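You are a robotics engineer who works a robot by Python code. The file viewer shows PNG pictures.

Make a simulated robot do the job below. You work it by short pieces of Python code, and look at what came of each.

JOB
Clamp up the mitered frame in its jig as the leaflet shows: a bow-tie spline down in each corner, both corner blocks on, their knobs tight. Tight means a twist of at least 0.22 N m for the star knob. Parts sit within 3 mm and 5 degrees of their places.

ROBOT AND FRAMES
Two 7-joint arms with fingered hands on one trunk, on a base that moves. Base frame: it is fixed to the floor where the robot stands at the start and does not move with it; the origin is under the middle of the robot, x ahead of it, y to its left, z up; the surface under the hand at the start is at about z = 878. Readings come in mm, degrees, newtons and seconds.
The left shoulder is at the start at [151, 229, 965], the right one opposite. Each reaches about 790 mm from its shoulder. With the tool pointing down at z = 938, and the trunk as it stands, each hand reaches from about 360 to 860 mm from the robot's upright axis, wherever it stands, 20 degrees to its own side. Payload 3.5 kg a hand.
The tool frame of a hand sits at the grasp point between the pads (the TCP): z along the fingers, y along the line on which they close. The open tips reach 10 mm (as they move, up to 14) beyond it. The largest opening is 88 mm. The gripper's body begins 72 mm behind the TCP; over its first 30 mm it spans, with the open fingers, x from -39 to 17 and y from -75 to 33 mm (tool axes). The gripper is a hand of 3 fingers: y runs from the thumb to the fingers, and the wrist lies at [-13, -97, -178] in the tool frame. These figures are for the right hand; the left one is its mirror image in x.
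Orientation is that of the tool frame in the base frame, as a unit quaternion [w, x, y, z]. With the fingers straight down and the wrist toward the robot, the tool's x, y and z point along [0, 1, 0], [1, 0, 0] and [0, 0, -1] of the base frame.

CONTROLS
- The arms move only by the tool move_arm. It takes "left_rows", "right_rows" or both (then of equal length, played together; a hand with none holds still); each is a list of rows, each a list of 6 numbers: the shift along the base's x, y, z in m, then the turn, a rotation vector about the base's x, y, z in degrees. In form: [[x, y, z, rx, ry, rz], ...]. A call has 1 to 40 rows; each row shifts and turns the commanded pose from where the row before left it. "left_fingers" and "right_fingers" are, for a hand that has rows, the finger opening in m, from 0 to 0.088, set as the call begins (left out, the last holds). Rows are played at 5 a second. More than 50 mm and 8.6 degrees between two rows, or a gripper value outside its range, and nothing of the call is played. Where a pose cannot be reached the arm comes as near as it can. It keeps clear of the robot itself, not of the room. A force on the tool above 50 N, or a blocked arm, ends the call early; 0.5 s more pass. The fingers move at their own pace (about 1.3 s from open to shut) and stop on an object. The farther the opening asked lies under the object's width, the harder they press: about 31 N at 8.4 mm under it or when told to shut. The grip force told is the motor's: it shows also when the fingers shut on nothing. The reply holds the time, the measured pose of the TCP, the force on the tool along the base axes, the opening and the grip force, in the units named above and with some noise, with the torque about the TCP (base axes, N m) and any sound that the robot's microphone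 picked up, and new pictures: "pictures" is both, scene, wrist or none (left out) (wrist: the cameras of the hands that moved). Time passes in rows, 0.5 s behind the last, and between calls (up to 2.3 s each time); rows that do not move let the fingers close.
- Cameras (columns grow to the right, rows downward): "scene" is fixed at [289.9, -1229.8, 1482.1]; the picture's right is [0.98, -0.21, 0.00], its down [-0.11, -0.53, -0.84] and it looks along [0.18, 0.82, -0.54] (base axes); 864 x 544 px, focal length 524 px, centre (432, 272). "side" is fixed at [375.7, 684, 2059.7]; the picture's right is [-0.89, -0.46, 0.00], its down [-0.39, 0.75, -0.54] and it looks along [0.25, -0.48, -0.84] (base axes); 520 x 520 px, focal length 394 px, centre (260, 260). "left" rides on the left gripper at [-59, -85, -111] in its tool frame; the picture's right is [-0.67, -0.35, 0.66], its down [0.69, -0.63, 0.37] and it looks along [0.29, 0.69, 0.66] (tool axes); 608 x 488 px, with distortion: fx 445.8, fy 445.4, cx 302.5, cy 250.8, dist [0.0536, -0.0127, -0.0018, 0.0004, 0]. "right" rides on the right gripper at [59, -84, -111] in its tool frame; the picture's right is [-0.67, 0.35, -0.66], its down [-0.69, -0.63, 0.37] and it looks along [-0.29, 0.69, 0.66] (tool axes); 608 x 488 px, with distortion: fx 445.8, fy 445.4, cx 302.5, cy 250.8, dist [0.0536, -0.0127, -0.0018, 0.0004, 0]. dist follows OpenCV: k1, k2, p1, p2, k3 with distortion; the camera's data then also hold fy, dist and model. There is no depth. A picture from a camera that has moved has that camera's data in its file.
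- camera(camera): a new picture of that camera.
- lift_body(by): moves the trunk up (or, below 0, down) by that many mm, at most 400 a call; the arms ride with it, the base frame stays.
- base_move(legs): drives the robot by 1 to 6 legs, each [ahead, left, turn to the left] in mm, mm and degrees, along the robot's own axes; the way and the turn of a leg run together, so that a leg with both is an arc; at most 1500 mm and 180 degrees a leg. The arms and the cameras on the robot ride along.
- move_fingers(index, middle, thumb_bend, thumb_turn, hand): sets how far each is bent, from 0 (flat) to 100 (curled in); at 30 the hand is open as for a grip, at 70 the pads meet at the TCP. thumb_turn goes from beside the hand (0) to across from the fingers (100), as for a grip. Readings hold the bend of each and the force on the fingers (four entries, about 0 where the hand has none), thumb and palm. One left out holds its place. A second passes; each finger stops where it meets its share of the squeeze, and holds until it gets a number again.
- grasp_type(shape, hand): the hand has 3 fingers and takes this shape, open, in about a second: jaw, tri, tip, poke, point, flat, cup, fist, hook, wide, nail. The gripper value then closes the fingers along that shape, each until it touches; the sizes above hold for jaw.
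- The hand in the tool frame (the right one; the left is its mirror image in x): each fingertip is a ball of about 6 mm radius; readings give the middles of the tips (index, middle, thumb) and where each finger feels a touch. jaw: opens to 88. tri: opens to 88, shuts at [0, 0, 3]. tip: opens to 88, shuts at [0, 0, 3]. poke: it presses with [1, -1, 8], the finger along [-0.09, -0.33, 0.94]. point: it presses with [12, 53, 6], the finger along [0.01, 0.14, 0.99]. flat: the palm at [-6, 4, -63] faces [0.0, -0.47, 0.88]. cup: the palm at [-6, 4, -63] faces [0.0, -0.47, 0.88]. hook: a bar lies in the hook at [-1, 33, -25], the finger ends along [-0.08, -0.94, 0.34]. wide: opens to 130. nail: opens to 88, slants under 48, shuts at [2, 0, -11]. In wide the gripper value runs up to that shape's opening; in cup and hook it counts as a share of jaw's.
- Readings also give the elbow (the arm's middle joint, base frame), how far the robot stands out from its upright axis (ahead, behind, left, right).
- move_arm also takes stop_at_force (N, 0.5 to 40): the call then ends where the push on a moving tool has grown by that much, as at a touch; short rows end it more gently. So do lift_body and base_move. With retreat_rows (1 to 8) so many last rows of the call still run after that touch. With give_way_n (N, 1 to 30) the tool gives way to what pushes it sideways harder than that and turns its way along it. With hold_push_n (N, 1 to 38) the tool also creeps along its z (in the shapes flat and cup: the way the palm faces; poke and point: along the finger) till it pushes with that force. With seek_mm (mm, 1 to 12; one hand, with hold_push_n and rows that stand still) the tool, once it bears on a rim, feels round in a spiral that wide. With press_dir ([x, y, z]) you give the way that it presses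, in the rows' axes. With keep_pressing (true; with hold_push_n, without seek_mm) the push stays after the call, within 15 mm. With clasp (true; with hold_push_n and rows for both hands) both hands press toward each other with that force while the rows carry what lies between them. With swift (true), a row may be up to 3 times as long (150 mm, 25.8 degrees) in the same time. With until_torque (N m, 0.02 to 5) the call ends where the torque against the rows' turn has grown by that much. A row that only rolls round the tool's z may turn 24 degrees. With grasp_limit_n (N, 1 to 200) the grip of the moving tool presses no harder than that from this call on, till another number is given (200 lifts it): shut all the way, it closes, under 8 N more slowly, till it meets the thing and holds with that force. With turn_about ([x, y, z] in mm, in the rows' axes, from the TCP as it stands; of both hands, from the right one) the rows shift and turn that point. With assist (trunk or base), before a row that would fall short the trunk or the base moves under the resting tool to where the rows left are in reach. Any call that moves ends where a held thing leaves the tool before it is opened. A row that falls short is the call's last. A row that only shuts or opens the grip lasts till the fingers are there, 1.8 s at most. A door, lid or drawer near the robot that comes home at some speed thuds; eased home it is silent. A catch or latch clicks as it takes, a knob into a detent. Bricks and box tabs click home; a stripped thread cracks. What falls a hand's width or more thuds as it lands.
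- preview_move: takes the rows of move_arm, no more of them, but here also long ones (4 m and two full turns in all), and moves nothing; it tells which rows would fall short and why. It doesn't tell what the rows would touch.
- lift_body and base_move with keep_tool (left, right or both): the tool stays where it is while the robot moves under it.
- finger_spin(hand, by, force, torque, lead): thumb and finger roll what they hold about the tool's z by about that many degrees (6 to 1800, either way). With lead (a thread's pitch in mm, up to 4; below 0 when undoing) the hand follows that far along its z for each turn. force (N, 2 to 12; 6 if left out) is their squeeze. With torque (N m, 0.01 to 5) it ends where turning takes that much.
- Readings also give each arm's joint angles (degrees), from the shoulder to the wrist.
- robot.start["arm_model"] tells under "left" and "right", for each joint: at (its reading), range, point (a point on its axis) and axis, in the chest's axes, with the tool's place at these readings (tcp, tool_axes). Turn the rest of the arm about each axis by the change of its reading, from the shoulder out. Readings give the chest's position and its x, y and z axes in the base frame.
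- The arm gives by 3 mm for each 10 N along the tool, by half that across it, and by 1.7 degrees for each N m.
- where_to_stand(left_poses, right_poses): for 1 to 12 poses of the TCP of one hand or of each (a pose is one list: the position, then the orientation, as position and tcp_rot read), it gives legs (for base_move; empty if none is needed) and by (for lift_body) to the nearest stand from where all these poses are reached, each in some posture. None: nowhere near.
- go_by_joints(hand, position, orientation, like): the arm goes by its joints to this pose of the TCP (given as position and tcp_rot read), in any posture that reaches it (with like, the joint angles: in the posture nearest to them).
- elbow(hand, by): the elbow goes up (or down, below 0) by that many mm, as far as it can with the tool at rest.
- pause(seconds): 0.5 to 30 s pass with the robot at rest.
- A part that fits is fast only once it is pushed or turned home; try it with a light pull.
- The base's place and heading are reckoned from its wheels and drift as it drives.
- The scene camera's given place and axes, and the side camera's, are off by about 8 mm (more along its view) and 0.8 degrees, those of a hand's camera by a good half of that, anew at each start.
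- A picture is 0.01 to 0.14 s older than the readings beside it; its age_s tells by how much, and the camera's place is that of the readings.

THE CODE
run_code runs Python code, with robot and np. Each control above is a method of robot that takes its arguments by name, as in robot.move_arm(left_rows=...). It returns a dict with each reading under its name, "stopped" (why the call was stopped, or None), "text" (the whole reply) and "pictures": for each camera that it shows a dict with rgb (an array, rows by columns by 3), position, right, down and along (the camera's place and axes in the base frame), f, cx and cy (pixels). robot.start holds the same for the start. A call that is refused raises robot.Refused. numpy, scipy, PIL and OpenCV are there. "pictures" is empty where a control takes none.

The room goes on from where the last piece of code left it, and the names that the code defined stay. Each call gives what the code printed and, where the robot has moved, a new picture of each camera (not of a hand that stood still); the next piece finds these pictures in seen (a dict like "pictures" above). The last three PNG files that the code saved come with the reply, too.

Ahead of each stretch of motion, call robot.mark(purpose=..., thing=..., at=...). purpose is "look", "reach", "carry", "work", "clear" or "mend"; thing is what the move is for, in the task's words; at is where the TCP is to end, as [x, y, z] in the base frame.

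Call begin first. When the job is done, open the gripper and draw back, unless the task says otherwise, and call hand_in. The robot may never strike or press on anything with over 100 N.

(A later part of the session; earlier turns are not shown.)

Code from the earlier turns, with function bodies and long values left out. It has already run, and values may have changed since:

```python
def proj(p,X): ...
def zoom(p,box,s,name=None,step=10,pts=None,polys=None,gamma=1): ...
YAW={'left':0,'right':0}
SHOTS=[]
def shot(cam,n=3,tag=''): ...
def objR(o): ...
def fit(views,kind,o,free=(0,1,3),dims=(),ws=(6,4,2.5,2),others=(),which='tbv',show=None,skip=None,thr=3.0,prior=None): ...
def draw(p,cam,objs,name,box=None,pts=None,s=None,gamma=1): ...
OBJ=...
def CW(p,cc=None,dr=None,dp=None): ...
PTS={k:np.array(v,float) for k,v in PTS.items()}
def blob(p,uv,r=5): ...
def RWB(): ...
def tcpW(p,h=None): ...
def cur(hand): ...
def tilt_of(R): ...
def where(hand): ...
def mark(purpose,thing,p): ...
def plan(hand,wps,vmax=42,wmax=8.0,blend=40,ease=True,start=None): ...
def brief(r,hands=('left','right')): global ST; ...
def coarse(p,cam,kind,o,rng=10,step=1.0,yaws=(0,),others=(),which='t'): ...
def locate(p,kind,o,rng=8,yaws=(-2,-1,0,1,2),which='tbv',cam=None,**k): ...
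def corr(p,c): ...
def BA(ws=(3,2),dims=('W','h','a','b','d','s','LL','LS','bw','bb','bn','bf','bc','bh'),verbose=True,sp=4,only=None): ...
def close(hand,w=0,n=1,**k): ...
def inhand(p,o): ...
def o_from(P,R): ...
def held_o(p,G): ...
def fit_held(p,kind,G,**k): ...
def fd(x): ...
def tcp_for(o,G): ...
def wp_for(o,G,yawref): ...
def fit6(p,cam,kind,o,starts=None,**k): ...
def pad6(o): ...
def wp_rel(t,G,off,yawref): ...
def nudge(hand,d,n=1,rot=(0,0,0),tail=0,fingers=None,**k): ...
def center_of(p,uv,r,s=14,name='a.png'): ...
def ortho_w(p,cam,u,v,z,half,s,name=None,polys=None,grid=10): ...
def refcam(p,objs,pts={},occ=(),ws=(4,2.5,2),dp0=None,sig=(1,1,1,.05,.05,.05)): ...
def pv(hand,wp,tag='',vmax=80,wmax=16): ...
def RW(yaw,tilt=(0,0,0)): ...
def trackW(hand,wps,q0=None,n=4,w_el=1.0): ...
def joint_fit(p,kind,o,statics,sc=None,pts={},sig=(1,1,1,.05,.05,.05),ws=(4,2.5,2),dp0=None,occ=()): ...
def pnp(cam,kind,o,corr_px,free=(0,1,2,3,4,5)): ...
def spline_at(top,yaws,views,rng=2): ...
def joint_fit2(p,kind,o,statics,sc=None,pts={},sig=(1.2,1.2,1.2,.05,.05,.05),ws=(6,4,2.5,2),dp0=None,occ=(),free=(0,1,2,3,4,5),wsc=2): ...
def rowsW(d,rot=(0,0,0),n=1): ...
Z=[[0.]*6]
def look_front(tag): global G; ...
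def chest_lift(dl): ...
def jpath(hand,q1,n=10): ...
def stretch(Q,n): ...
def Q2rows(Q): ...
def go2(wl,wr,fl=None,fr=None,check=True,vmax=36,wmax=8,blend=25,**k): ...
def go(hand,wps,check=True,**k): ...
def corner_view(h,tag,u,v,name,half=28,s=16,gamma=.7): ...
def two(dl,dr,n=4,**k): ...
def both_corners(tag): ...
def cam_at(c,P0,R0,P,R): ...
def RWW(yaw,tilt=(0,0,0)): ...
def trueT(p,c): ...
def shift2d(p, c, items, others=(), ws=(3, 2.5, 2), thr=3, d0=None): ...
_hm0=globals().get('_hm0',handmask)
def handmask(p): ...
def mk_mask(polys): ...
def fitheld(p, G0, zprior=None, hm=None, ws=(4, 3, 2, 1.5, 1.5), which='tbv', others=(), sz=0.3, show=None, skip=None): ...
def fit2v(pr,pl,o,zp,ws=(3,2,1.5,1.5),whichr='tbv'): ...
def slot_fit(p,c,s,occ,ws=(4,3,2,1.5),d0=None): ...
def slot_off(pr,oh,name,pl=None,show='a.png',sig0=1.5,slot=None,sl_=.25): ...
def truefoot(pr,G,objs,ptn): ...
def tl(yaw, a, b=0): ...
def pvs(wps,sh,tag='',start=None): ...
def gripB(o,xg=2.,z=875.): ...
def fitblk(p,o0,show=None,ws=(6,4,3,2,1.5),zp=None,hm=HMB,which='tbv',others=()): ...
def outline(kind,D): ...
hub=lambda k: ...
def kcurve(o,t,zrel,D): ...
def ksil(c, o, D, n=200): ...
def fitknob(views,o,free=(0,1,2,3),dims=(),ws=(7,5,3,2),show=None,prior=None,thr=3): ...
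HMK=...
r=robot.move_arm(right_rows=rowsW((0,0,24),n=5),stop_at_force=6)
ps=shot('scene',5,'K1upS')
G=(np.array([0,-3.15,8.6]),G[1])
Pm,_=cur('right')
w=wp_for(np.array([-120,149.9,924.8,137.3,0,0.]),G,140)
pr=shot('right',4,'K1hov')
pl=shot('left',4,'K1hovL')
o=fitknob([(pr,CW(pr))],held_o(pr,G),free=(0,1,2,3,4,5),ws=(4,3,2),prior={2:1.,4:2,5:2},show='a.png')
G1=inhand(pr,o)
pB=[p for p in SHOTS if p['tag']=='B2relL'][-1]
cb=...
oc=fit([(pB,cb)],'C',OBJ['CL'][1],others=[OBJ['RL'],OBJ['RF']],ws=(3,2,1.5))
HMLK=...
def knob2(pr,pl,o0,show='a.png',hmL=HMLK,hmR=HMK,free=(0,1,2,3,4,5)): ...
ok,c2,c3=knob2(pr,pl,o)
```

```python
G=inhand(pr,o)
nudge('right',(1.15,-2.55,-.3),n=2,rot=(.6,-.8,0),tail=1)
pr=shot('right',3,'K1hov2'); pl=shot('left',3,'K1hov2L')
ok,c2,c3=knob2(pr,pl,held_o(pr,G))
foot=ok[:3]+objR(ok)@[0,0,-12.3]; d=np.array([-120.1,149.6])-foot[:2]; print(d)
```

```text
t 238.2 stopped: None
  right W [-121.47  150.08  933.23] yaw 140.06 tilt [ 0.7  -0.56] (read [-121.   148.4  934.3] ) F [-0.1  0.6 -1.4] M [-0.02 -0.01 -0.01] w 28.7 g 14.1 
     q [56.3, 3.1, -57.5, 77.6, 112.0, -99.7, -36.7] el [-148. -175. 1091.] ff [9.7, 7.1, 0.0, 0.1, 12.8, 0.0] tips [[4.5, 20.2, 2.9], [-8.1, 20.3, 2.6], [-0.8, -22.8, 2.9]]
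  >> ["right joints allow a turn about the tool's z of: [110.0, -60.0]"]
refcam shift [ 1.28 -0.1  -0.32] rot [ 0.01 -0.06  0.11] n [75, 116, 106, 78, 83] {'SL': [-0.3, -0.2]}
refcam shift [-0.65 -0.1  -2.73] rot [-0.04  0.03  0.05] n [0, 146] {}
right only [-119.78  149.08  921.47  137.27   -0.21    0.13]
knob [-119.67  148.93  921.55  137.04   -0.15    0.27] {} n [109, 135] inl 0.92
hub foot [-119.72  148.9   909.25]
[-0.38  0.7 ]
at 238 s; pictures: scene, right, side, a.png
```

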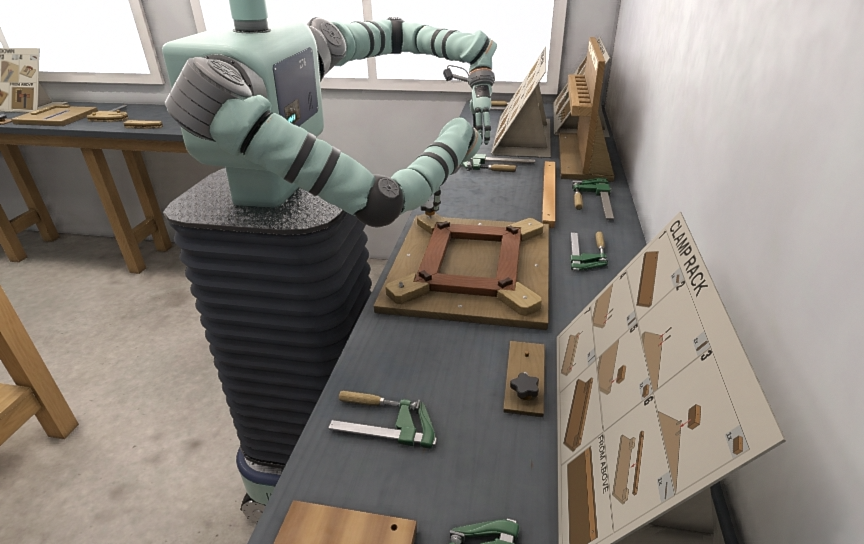

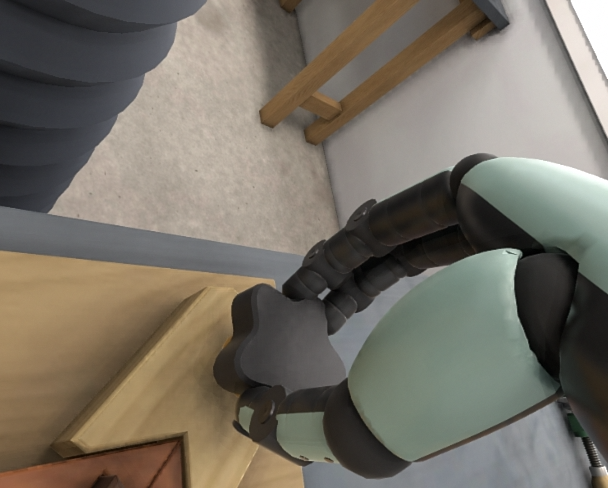

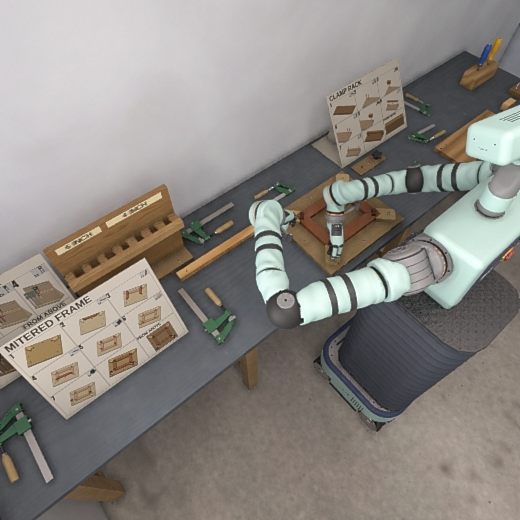

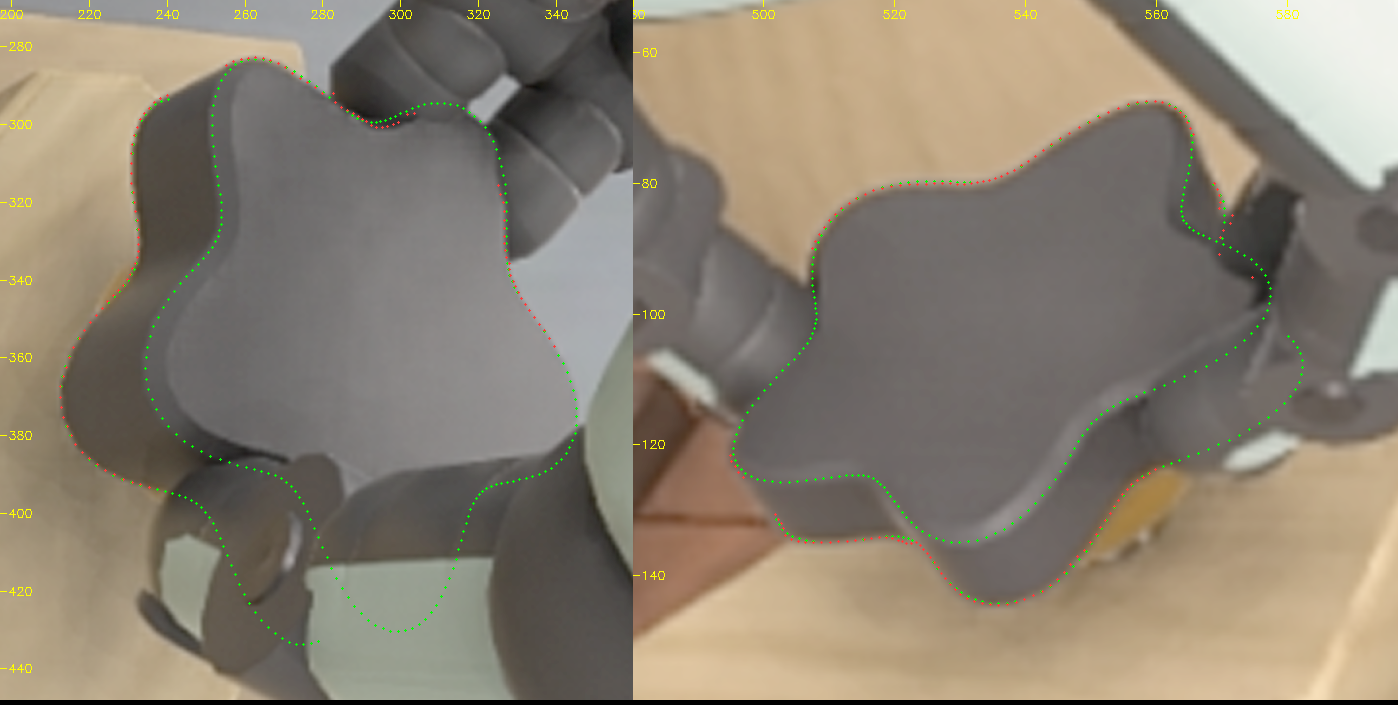

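```python
r=robot.move_arm(right_rows=rowsW((-.3,.55,-.5),n=1)+rowsW((0,0,-9),n=9),stop_at_force=3); brief(r,('right',))
pr=shot('right',3,'K1on'); pl=shot('left',3,'K1onL')
ok,c2,c3=knob2(pr,pl,held_o(pr,G))
```

```text
t 240.2 stopped: stopped in row 7 (right hand): the force on the tool changed by as much as was asked; the commanded pose now lies on the row's line, as far along as the tool got
  right W [-122.59  150.33  928.38] yaw 140.10 tilt [ 0.72 -0.52] (read [-122.9  150.3  930.2] ) F [-0.7 -0.9 -0.9] M [-0.01 -0.02  0.03] w 28.6 g 14.1 
     q [55.9, 2.8, -57.7, 77.0, 111.5, -99.4, -37.4] el [-150. -171. 1091.] ff [9.8, 6.9, 0.0, 0.1, 13.3, 0.1] tips [[4.9, 18.0, 2.5], [-8.6, 18.7, 3.2], [0.1, -24.1, 2.5]]
  >> ["right joints allow a turn about the tool's z of: [110.0, -60.0]", "stopped in row 7 (right hand): the force on the tool changed by as much as was asked; the commanded pose now lies on the row's line, as far along as the tool got"]
refcam shift [ 1.2  -0.08 -0.23] rot [ 0.   -0.06  0.1 ] n [76, 114, 106, 78, 79] {'SL': [-0.2, -0.2]}
refcam shift [-0.08  0.24 -2.31] rot [-0.05  0.03  0.05] n [1, 144] {}
right only [-120.32  149.7   917.06  137.31   -0.18    0.17]
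knob [-119.91  148.98  917.04  136.43   -0.22    0.27] {} n [108, 147] inl 0.91
hub foot [-119.96  148.94  904.74]
at 240 s; pictures: scene, right, side, a.png
```

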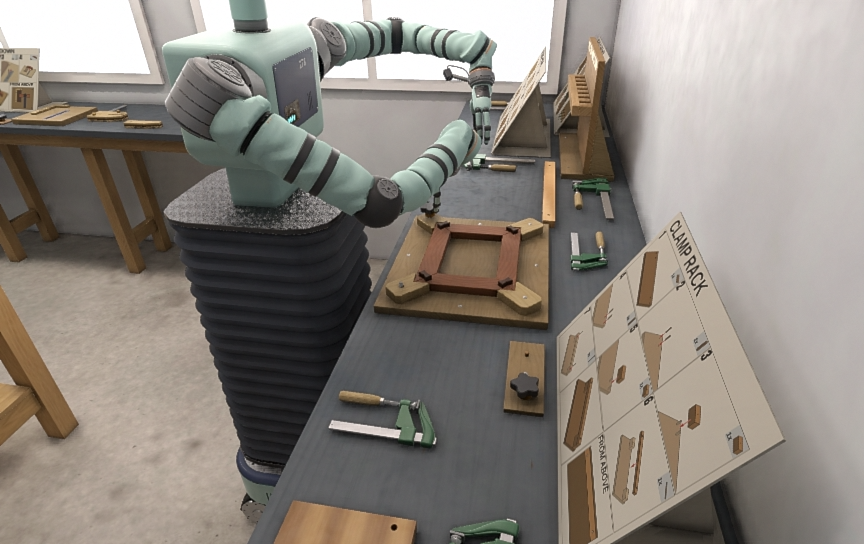

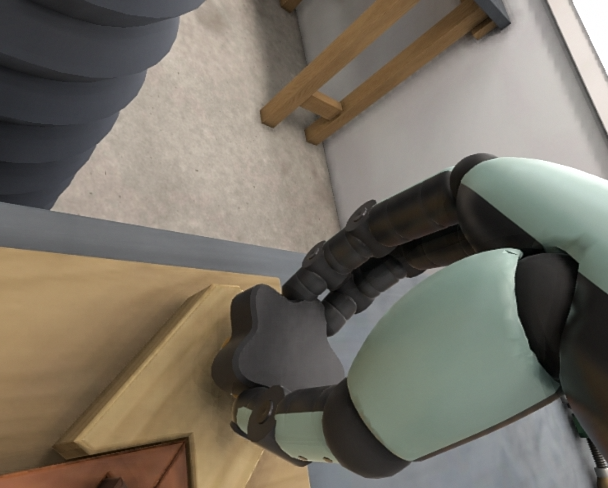

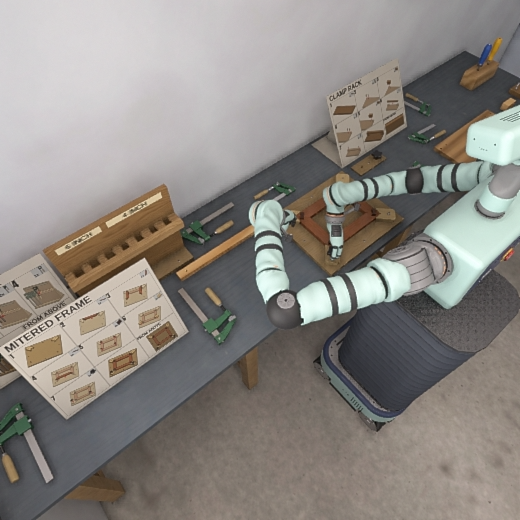

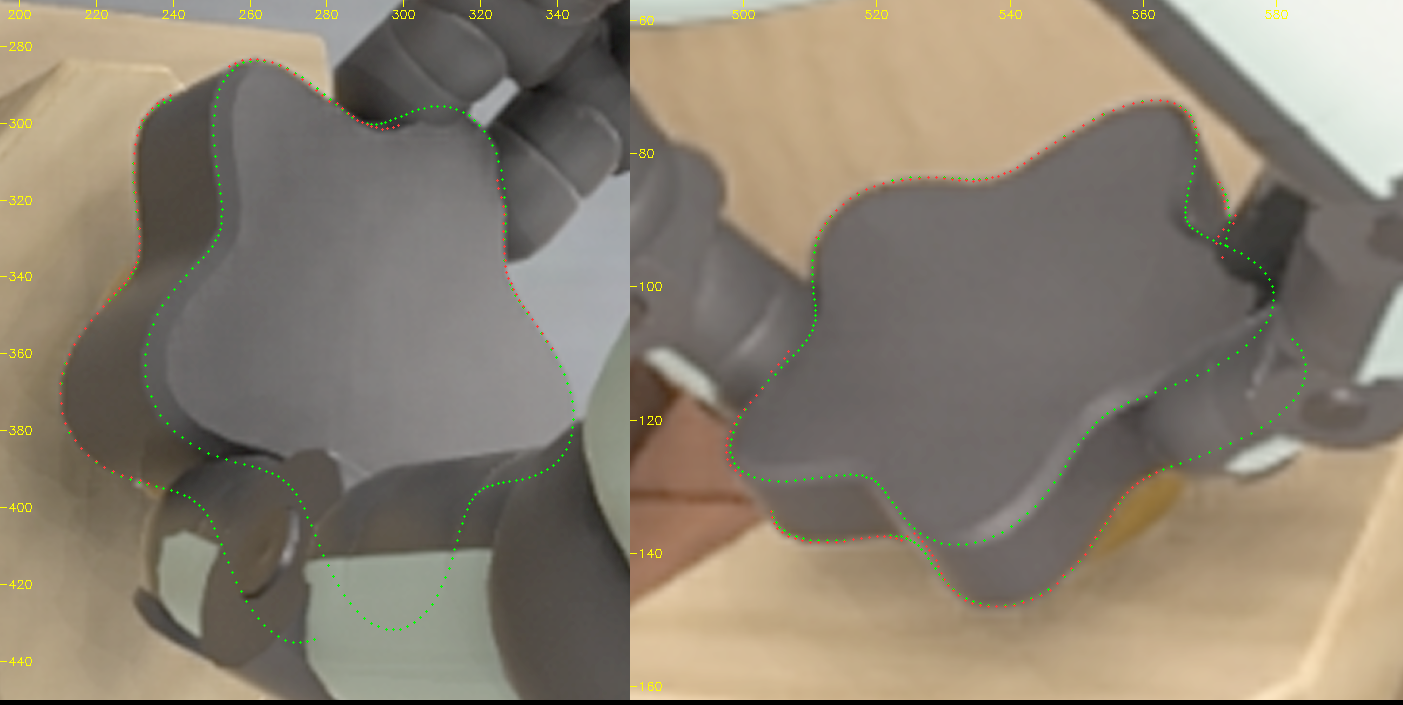

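```python
Pt,Rt=trueT(pr,c2); ax=ok[:3]-Pt; print(ax,Rt.T@ax); ax[2]=0
mark('work','star knob',(-120,149.5,928))
rows=rowsW((0,0,0),(0,0,-144),n=12)
print(robot.preview_move(right_rows=rows)['text'][:150])
try:
    r=robot.move_arm(right_rows=rows,turn_about=[float(a) for a in RWB()@ax],hold_push_n=3,until_torque=.15)
except robot.Refused as e:
    print('refused',e); r=robot.move_arm(right_rows=rowsW((0,0,0),(0,0,-144),n=17),turn_about=[float(a) for a in RWB()@ax],hold_push_n=3,until_torque=.15)
brief(r,('right',))
pr=shot('right',3,'K1t1'); pl=shot('left',3,'K1t1L'); pr['hm']=HMK
o=fitknob([(pr,CW(pr))],held_o(pr,G),ws=(5,4,3,2),show='a.png'); print(inhand(pr,o)[0])
zoom(pl,(470,30,608,190),6,'b.png',step=20,gamma=.7)
```

```text
[ 2.62 -1.7  -9.1 ] [-0.23 -3.11  9.1 ]
every row is in reach
right fingertips at the last pose, as now bent (base frame): [[527.0, -114.0, 925.0], [521.0, -127.0, 925.0], [487.0, -99.0, 925
t 243.9 stopped: stopped in row 11 (right hand): the arm was blocked (upper arm on the robot's body); the commanded pose is now the measured one
  right W [-119.22  150.24  927.71] yaw 27.16 tilt [-0.35 -0.1 ] (read [-119.5  149.6  928.3] ) F [-1.   2.6 -1.1] M [ 0.    0.02 -0.01] w 29.3 g 14.2 
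     q [28.3, -5.5, -59.6, 104.0, 31.2, -113.3, 79.9] el [-266. -163.  999.] ff [10.0, 6.9, 0.0, 0.0, 16.0, 0.0] tips [[4.9, 18.0, 2.5], [-8.6, 18.7, 3.2], [0.1, -24.1, 2.5]]
  >> ["right joints allow a turn about the tool's z of: [0.0, -170.0]", 'the right upper arm leant on something, up to 64 N', 'hardest press of base, trunk or arm so far: 61 N', 'stops so far: 1', "stopped in row 11 (right hand): the arm was blocked (upper arm on the robot's body); the commanded pose is now the measured one"]
knob [-121.98  148.77  918.84   23.9     0.69    0.5 ] {} n [114] inl 0.89
[ 0.01 -3.11  8.88]
at 244 s; hardest press of base, trunk or arm so far: 61 N; pictures: scene, right, side, a.png, b.png
```

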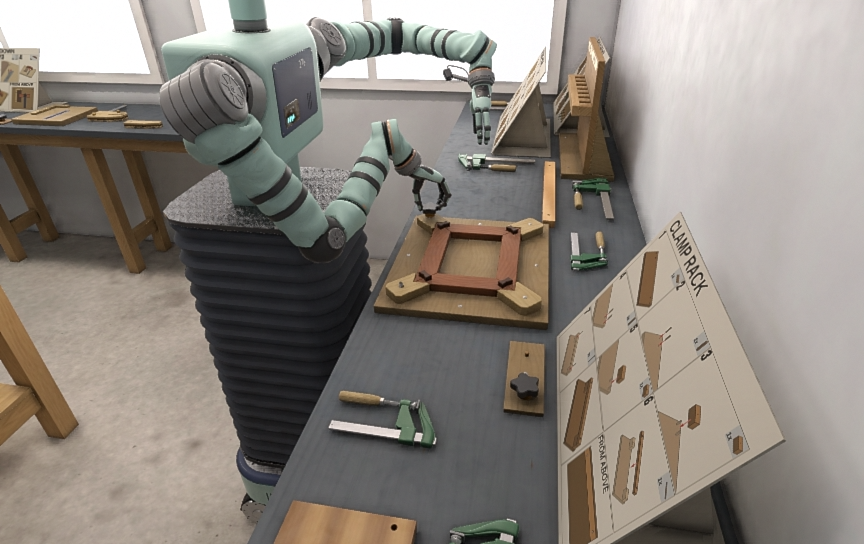

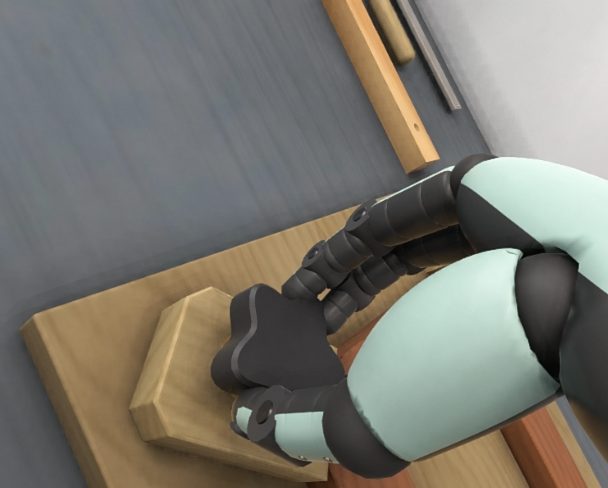

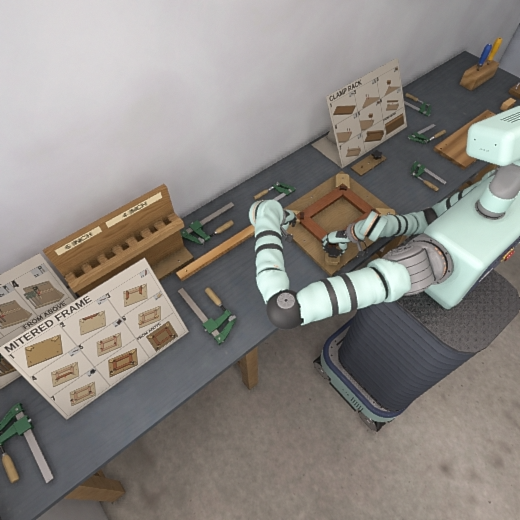

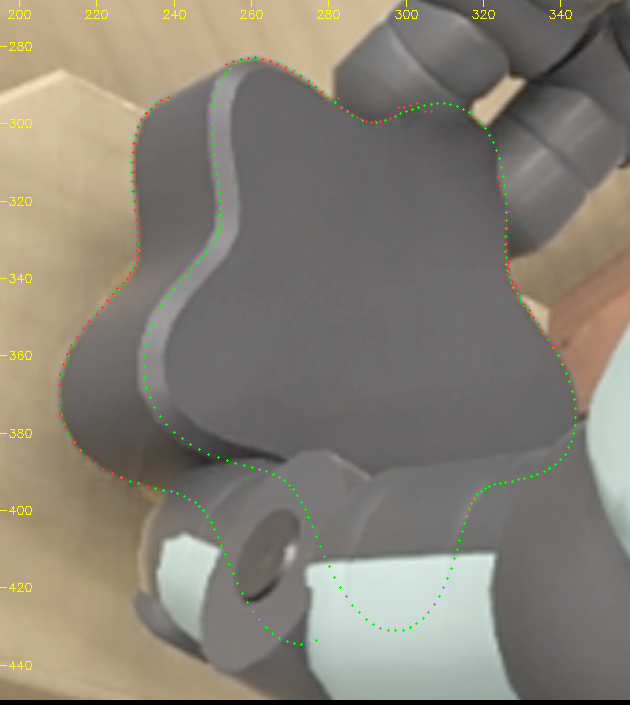

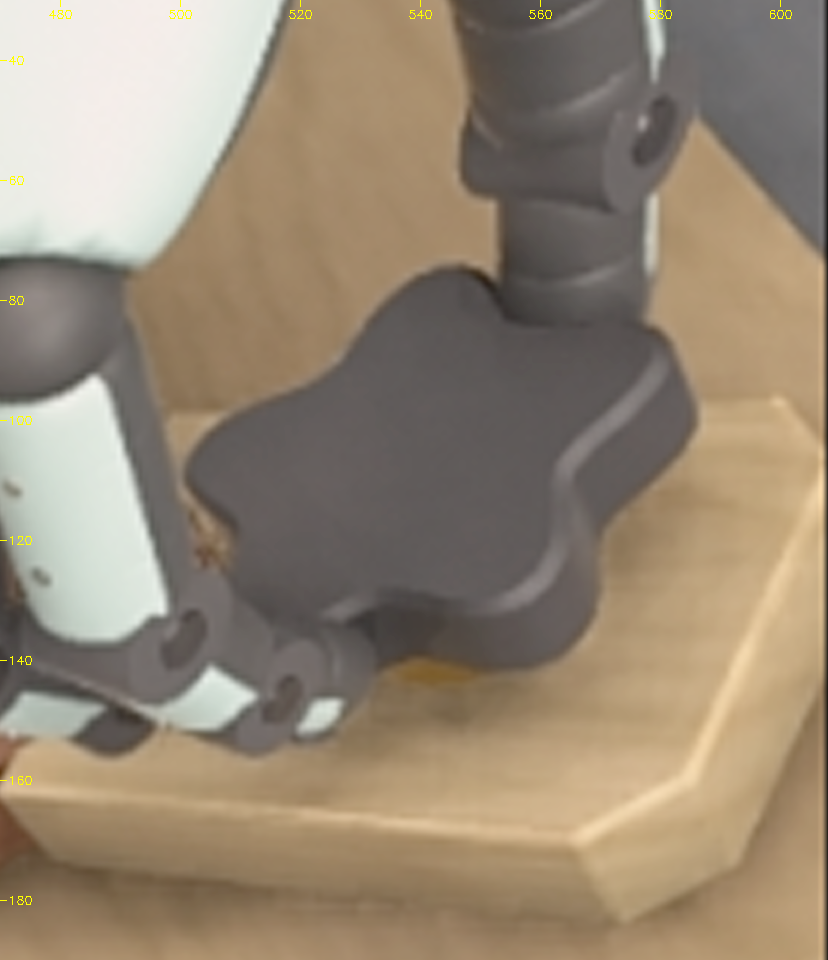

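```python
mark('mend','star knob',(-119.2,150.2,927.7))
r=robot.elbow(hand='right',by=80); brief(r,('right',))
pr=shot('right',3,'K1t1b'); pl=shot('left',3,'K1t1bL'); pr['hm']=HMK
o=fitknob([(pr,CW(pr))],held_o(pr,G),ws=(5,4,3,2)); print(inhand(pr,o)[0])
HML2=mk_mask([[(440,0),(492,0),(492,90),(498,118),(512,128),(535,134),(535,160),(440,160)],[(544,0),(590,0),(582,86),(550,86),(548,76)]])
ok,c2,c3=knob2(pr,pl,o,hmL=HML2)
```

```text
t 245.1 stopped: None
  right W [-118.37  150.61  928.67] yaw 27.55 tilt [-0.63 -0.48] (read [-119.8  150.   928.3] ) F [-2.4  1.6 -1.4] M [-0.03  0.03 -0.01] w 29.4 g 14.6 
     q [53.8, 5.5, -76.1, 104.9, 50.5, -109.8, 107.2] el [-160. -186. 1074.] ff [9.8, 6.8, 0.0, 0.0, 16.2, 0.1] tips [[4.9, 18.0, 2.5], [-9.2, 20.2, 3.3], [-0.9, -24.2, 3.4]]
  >> ['hardest press of base, trunk or arm so far: 61 N', 'stops so far: 1']
knob [-120.72  148.75  919.73   25.81    0.4     0.12] {} n [109] inl 0.90
[-0.44 -2.97  8.94]
refcam shift [0.17 0.32 0.04] rot [-0.02  0.    0.16] n [87, 90, 107, 78, 81] {'SL': [-0.3, -0.1]}
refcam shift [-0.12  0.98 -0.96] rot [0.03 0.   0.02] n [38, 104] {}
right only [-120.85  149.63  918.78   25.79    0.38    0.12]
knob [-119.72  149.81  917.6    25.98    0.34   -0.77] {} n [111, 129] inl 0.91
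hub foot [-119.55  149.89  905.3 ]
at 245 s; hardest press of base, trunk or arm so far: 61 N; pictures: scene, side, a.png
```

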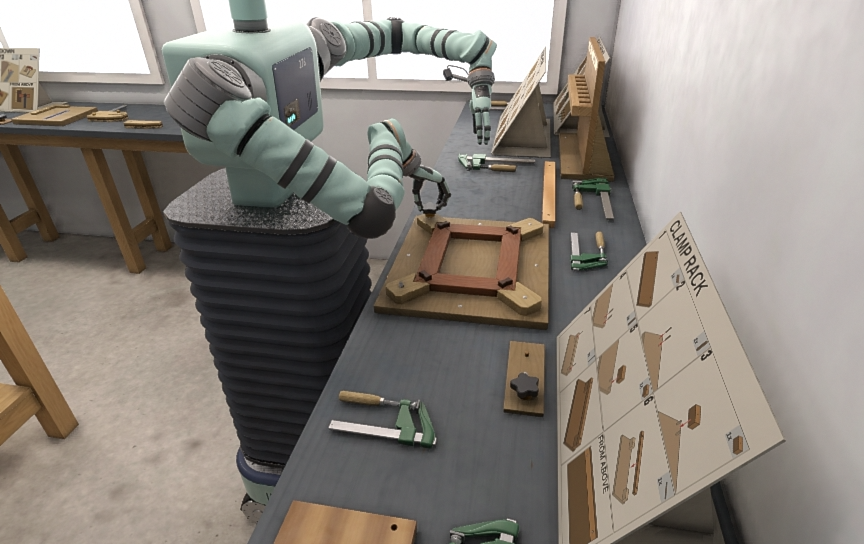

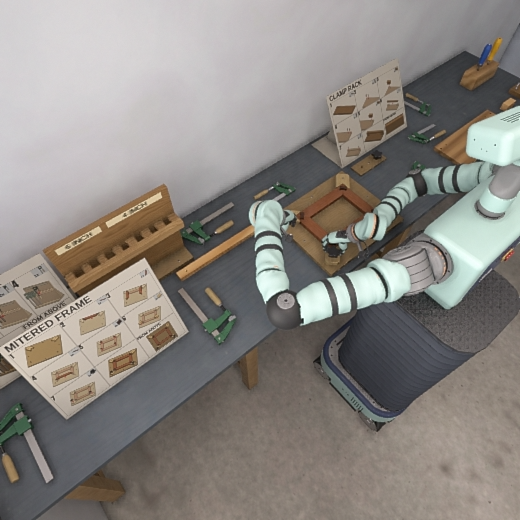

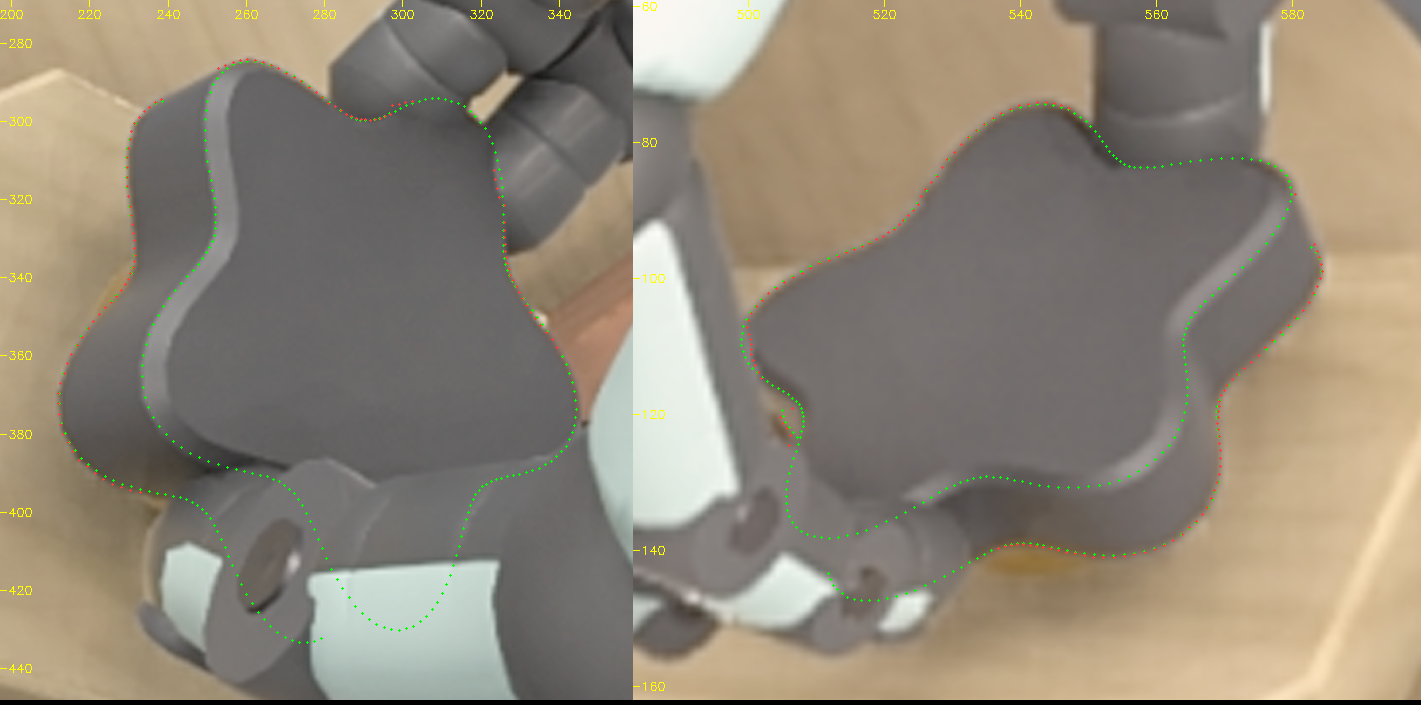

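```python
mark('work','star knob',(-119.2,151,930))
r=robot.move_arm(right_rows=rowsW((-.6,.4,2),n=3)+Z*2,stop_at_force=3); brief(r,('right',))
pr=shot('right',3,'K1pull'); pl=shot('left',3,'K1pullL'); pr['hm']=HMK
o=fitknob([(pr,CW(pr))],held_o(pr,G),ws=(5,4,3,2)); print(inhand(pr,o)[0])
ok,c2,c3=knob2(pr,pl,o,hmL=HML2)
```

```text
t 246.2 stopped: stopped in row 3 (right hand): the force on the tool changed by as much as was asked; the commanded pose now lies on the row's line, as far along as the tool got
  right W [-118.37  150.62  928.79] yaw 27.55 tilt [-0.64 -0.43] (read [-119.6  150.   928.4] ) F [-2.8  1.4 -2. ] M [-0.01  0.03  0.  ] w 29.3 g 14.0 
     q [53.8, 5.4, -76.1, 104.9, 50.6, -109.9, 107.2] el [-160. -189. 1072.] ff [9.7, 6.8, 0.0, 0.0, 16.0, 0.0] tips [[4.9, 18.0, 2.5], [-9.5, 18.9, 3.1], [-0.9, -24.2, 3.4]]
  >> ["right joints allow a turn about the tool's z of: [30.0, -170.0]", 'hardest press of base, trunk or arm so far: 61 N', 'stops so far: 1', "stopped in row 3 (right hand): the force on the tool changed by as much as was asked; the commanded pose now lies on the row's line, as far along as the tool got"]
knob [-120.81  148.76  919.8    25.77    0.39    0.17] {} n [111] inl 0.90
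[-0.4  -3.04  8.98]
refcam shift [0.29 0.39 0.02] rot [-0.02  0.01  0.15] n [86, 89, 106, 79, 82] {'SL': [-0.4, -0.1]}
refcam shift [-0.1   0.97 -0.94] rot [0.03 0.   0.02] n [39, 104] {}
right only [-120.91  149.64  918.88   25.75    0.36    0.16]
knob [-119.71  149.81  917.59   25.97    0.42   -0.8 ] {} n [110, 130] inl 0.91
hub foot [-119.54  149.9   905.29]
at 246 s; hardest press of base, trunk or arm so far: 61 N; pictures: scene, side, a.png
```

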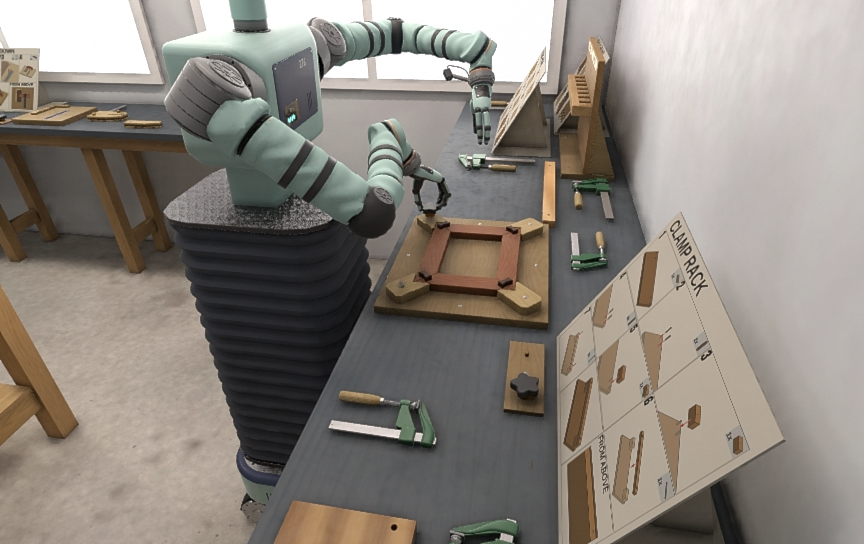

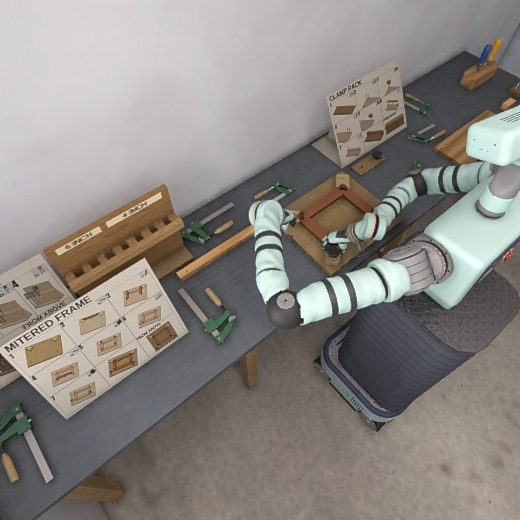

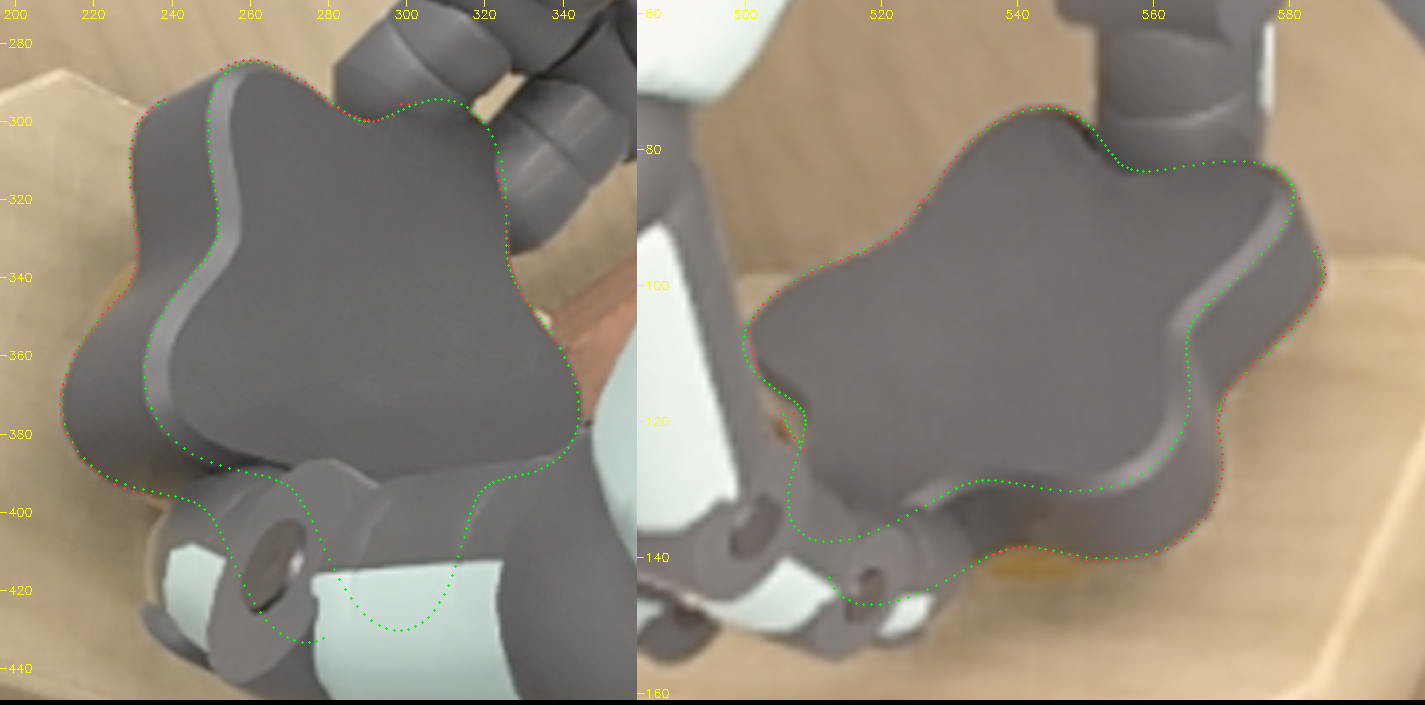

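```python
KL=np.array([-119.85,149.6,917.3,26.,0,0])
mark('clear','star knob',(-118.5,150.6,975))
r=robot.move_arm(right_rows=Z+rowsW((0,0,4),n=1),right_fingers=.062); brief(r,('right',))
Pm,Rm=cur('right'); YAW['right']=27.5; Pl,_=cur('left'); YAW['left']=-72.3
K2=np.array([130.8,-368.8,882.3,36.,0,0]); tg2=np.r_[K2[:2]+1.5*np.array([np.cos(np.radians(38)),np.sin(np.radians(38))]),925]
wr=[(Pm+[0,0,42],27.5),(tg2+[0,0,40],38.5),(tg2,38.5)]
wl=[((-120,150,1000),-78),((-120,150,957),-82)]
mark('reach','star knob',(-120,150,927))
go2(wl,wr,vmax=38,blend=22)
pl=shot('left',4,'KLhover'); pr=shot('right',4,'K2hover')
pl['hm']=_hm0(pl); c3=refcam(pl,['J','RL','RF','CL'],{},occ=[('K',KL),OBJ['Q3']],ws=(7,5,3,2),sig=(1.5,1.5,1.5,.05,.05,.05))
ok=fitknob([(pl,c3)],KL,show='a.png'); Pt,Rt=trueT(pl,c3); print(Pt,tcpW(pl)[0],Rt.T@(ok[:3]-Pt))
```

```text
t 248.1 stopped: None
  right W [-117.66  150.47  932.35] yaw 27.58 tilt [-0.55 -0.48] (read [-118.4  149.8  931.6] ) F [-0.1 -0.  -0.2] M [ 0.01  0.02 -0.01] w 63.8 g 0.0 
     q [53.9, 5.4, -75.5, 105.4, 51.1, -110.6, 107.2] el [-160. -186. 1075.] ff [0.0, 0.0, 0.0, 0.1, 0.0, 0.0] tips [[5.3, 37.2, 4.2], [-9.5, 36.6, 4.1], [-0.6, -37.4, 2.9]]
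  >> ["right joints allow a turn about the tool's z of: [30.0, -170.0]", 'hardest press of base, trunk or arm so far: 61 N', 'stops so far: 1']
t 253.1 stopped: None
  left W [-120.14  147.74  958.33] yaw -81.82 tilt [-0.05 -0.07] (read [-120.   150.3  957.7] ) F [-1.3 -0.3  0.1] M [-0.01 -0.01  0.01] w 69.2 g 0.1 
     q [36.6, 65.0, -53.4, 130.0, 91.4, -61.2, -2.0] el [-259.  498. 1159.] ff [0.0, 0.0, 0.0, 0.0, 0.0, 0.1] tips [[-4.4, 38.4, 4.0], [10.2, 40.1, 3.3], [0.6, -39.1, 2.6]]
  right W [ 131.84 -367.4   924.72] yaw 38.34 tilt [-0.05  0.59] (read [ 131.8 -366.8  925.2] ) F [ 0.9  0.6 -0.5] M [-0.01 -0.    0.01] w 63.9 g 0.0 
     q [43.2, 60.0, -43.6, 65.3, 111.4, -57.8, -24.0] el [-219. -451. 1165.] ff [0.1, 0.0, 0.0, 0.0, 0.1, 0.1] tips [[5.3, 37.2, 4.2], [-9.5, 36.6, 4.1], [-0.6, -37.4, 2.9]]
  >> ["left joints allow a turn about the tool's z of: [250.0, -130.0]", "right joints allow a turn about the tool's z of: [160.0, -40.0]", 'hardest press of base, trunk or arm so far: 61 N', 'stops so far: 1']
refcam shift [-0.13  1.5  -0.74] rot [-0.07 -0.03 -0.08] n [81, 68, 93, 146] {}
knob [-120.19  149.73  917.66   25.71    0.      0.  ] {} n [173] inl 0.97
[-120.22  149.49  957.44] [-120.14  147.74  958.33] [ 0.04 -0.23 39.78]
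at 253 s; hardest press of base, trunk or arm so far: 61 N; pictures: scene, right, left, side, a.png
```

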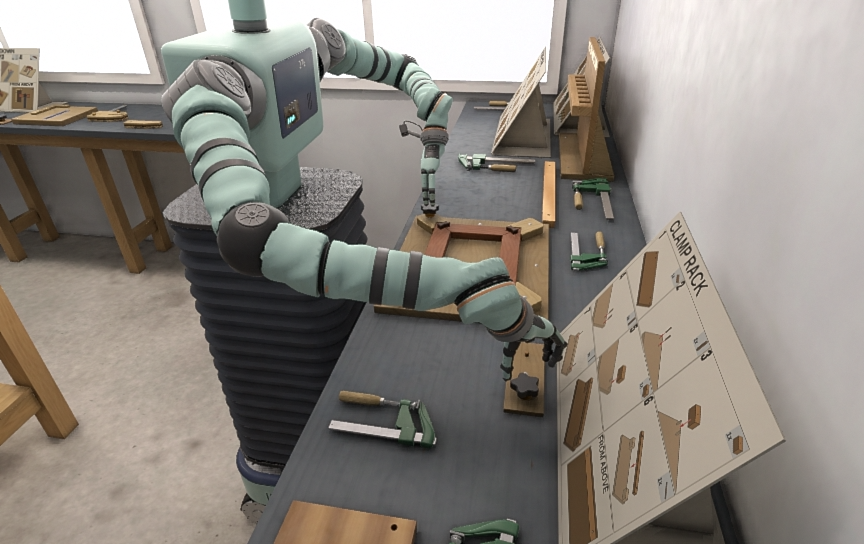

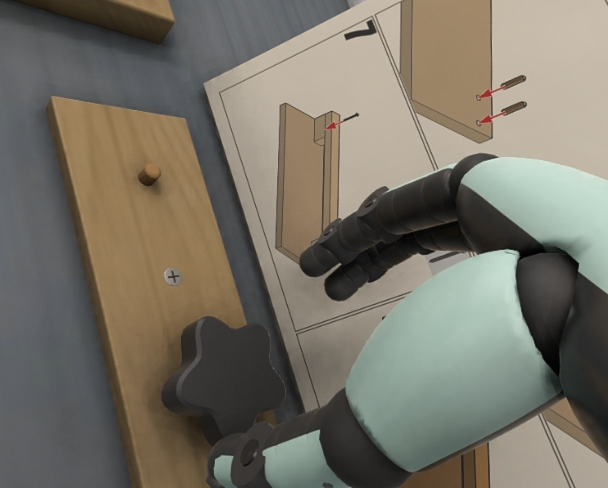

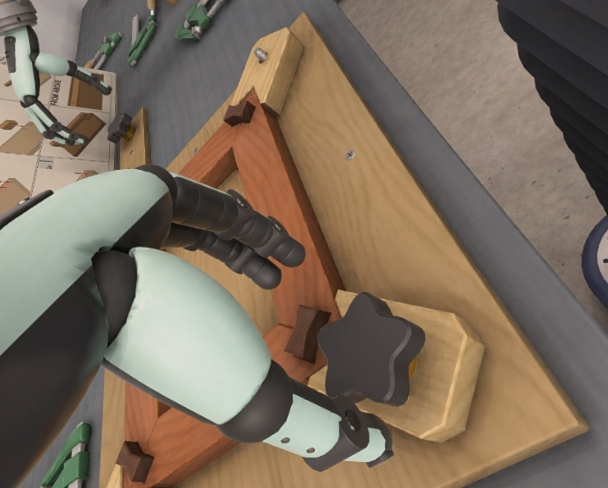

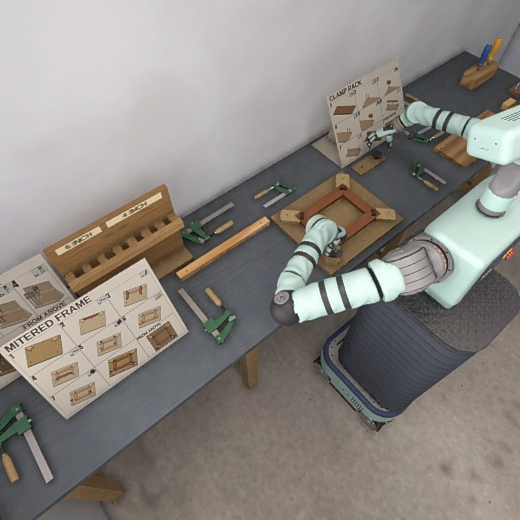

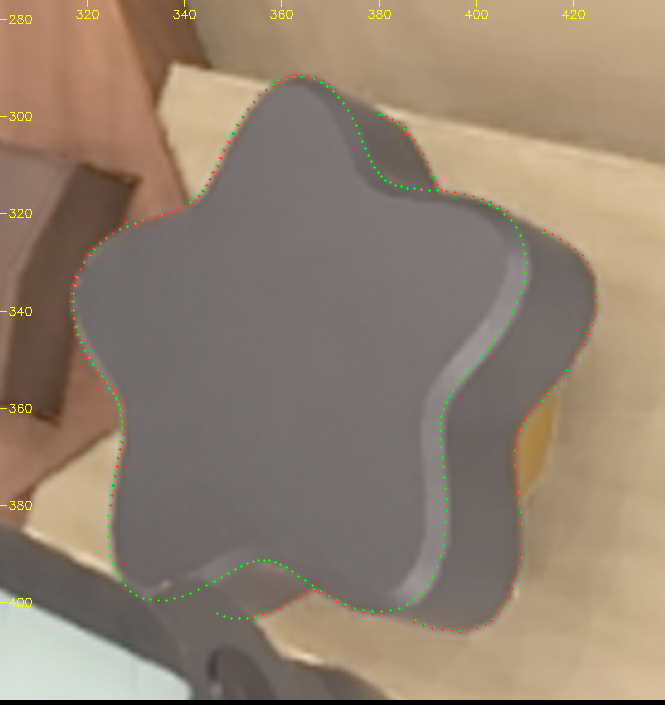

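```python
KL=ok.copy()
r=robot.grasp_type(shape='tip',hand='left'); brief(r,('left',))
Pl,_=cur('left'); YAW['left']=-81.8
go('left',[(Pl+[0,.2,-31.3],-81.8)],fingers=56,vmax=14)
def lknob(tag,o0,show='a.png',yaws=range(-36,36,6)):
    p=shot('left',4,tag); p['hm']=_hm0(p)
    c=refcam(p,['J','RL','RF','CL'],{},occ=[('K',o0),OBJ['Q3']],ws=(7,5,3,2),sig=(1.5,1.5,1.5,.05,.05,.05))
    p['hm']=HMLT; import io,contextlib; best=None
    for dy in yaws:
        with contextlib.redirect_stdout(io.StringIO()) as f: o=fitknob([(p,c)],o0+[0,0,0,dy,0,0],free=(2,3),ws=(5,3,2))
        sc=float(f.getvalue().split('inl')[1])
        if best is None or sc>best[0]: best=(sc,o)
    o=fitknob([(p,c)],best[1],ws=(3,2,1.5),show=show,prior={0:.3,1:.3}); Pt,Rt=trueT(p,c); print('  in tool',Rt.T@(o[:3]-Pt),'true tcp',Pt); return o,p,c
HMLT=mk_mask([[(0,150),(250,170),(312,250),(312,275),(285,290),(240,285),(265,360),(290,395),(350,395),(392,420),(400,487),(0,487)]])
o,p,c=lknob('KL0',KL,yaws=(0,))
```

```text
t 254.0 stopped: None
  left W [-120.    147.7   958.32] yaw -81.82 tilt [-0.05 -0.07] (read [-120.   150.3  957.7] ) F [0.  0.4 0.1] M [ 0.04 -0.01 -0.03] w 75.5 g 0.0 
     q [36.6, 65.0, -53.4, 130.0, 91.4, -61.2, -2.0] el [-259.  498. 1159.] ff [0.1, 0.1, 0.0, 0.1, 0.1, 0.0] tips [[0.3, 49.3, 2.3], [6.6, -2.7, -36.7], [-0.5, -49.9, 1.2]]
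  >> ['hardest press of base, trunk or arm so far: 61 N', 'stops so far: 1']
t 258.7 stopped: None
  left W [-119.37  149.49  926.28] yaw -81.67 tilt [ 0.05 -0.06] (read [-121.6  149.9  925.7] ) F [ 0.7  0.7 -0.5] M [ 0.03 -0.01  0.02] w 56.3 g 0.0 
     q [33.3, 62.4, -55.0, 126.5, 87.4, -58.9, -5.7] el [-269.  496. 1142.] ff [0.1, 0.0, 0.1, 0.0, 0.0, 0.0] tips [[1.0, 32.4, 2.1], [7.6, -2.8, -38.8], [0.0, -34.1, 2.7]]
  >> ["left joints allow a turn about the tool's z of: [250.0, -140.0]", 'hardest press of base, trunk or arm so far: 61 N', 'stops so far: 1']
refcam shift [-1.05  0.36 -0.79] rot [ 0.03  0.01 -0.04] n [73, 54, 76, 108] {}
knob [-120.26  149.88  918.09   25.78    0.      0.  ] {} n [133] inl 0.92
  in tool [ 0.08 -0.04  7.45] true tcp [-120.34  149.83  925.54]
at 259 s; hardest press of base, trunk or arm so far: 61 N; pictures: scene, left, side, a.png
```

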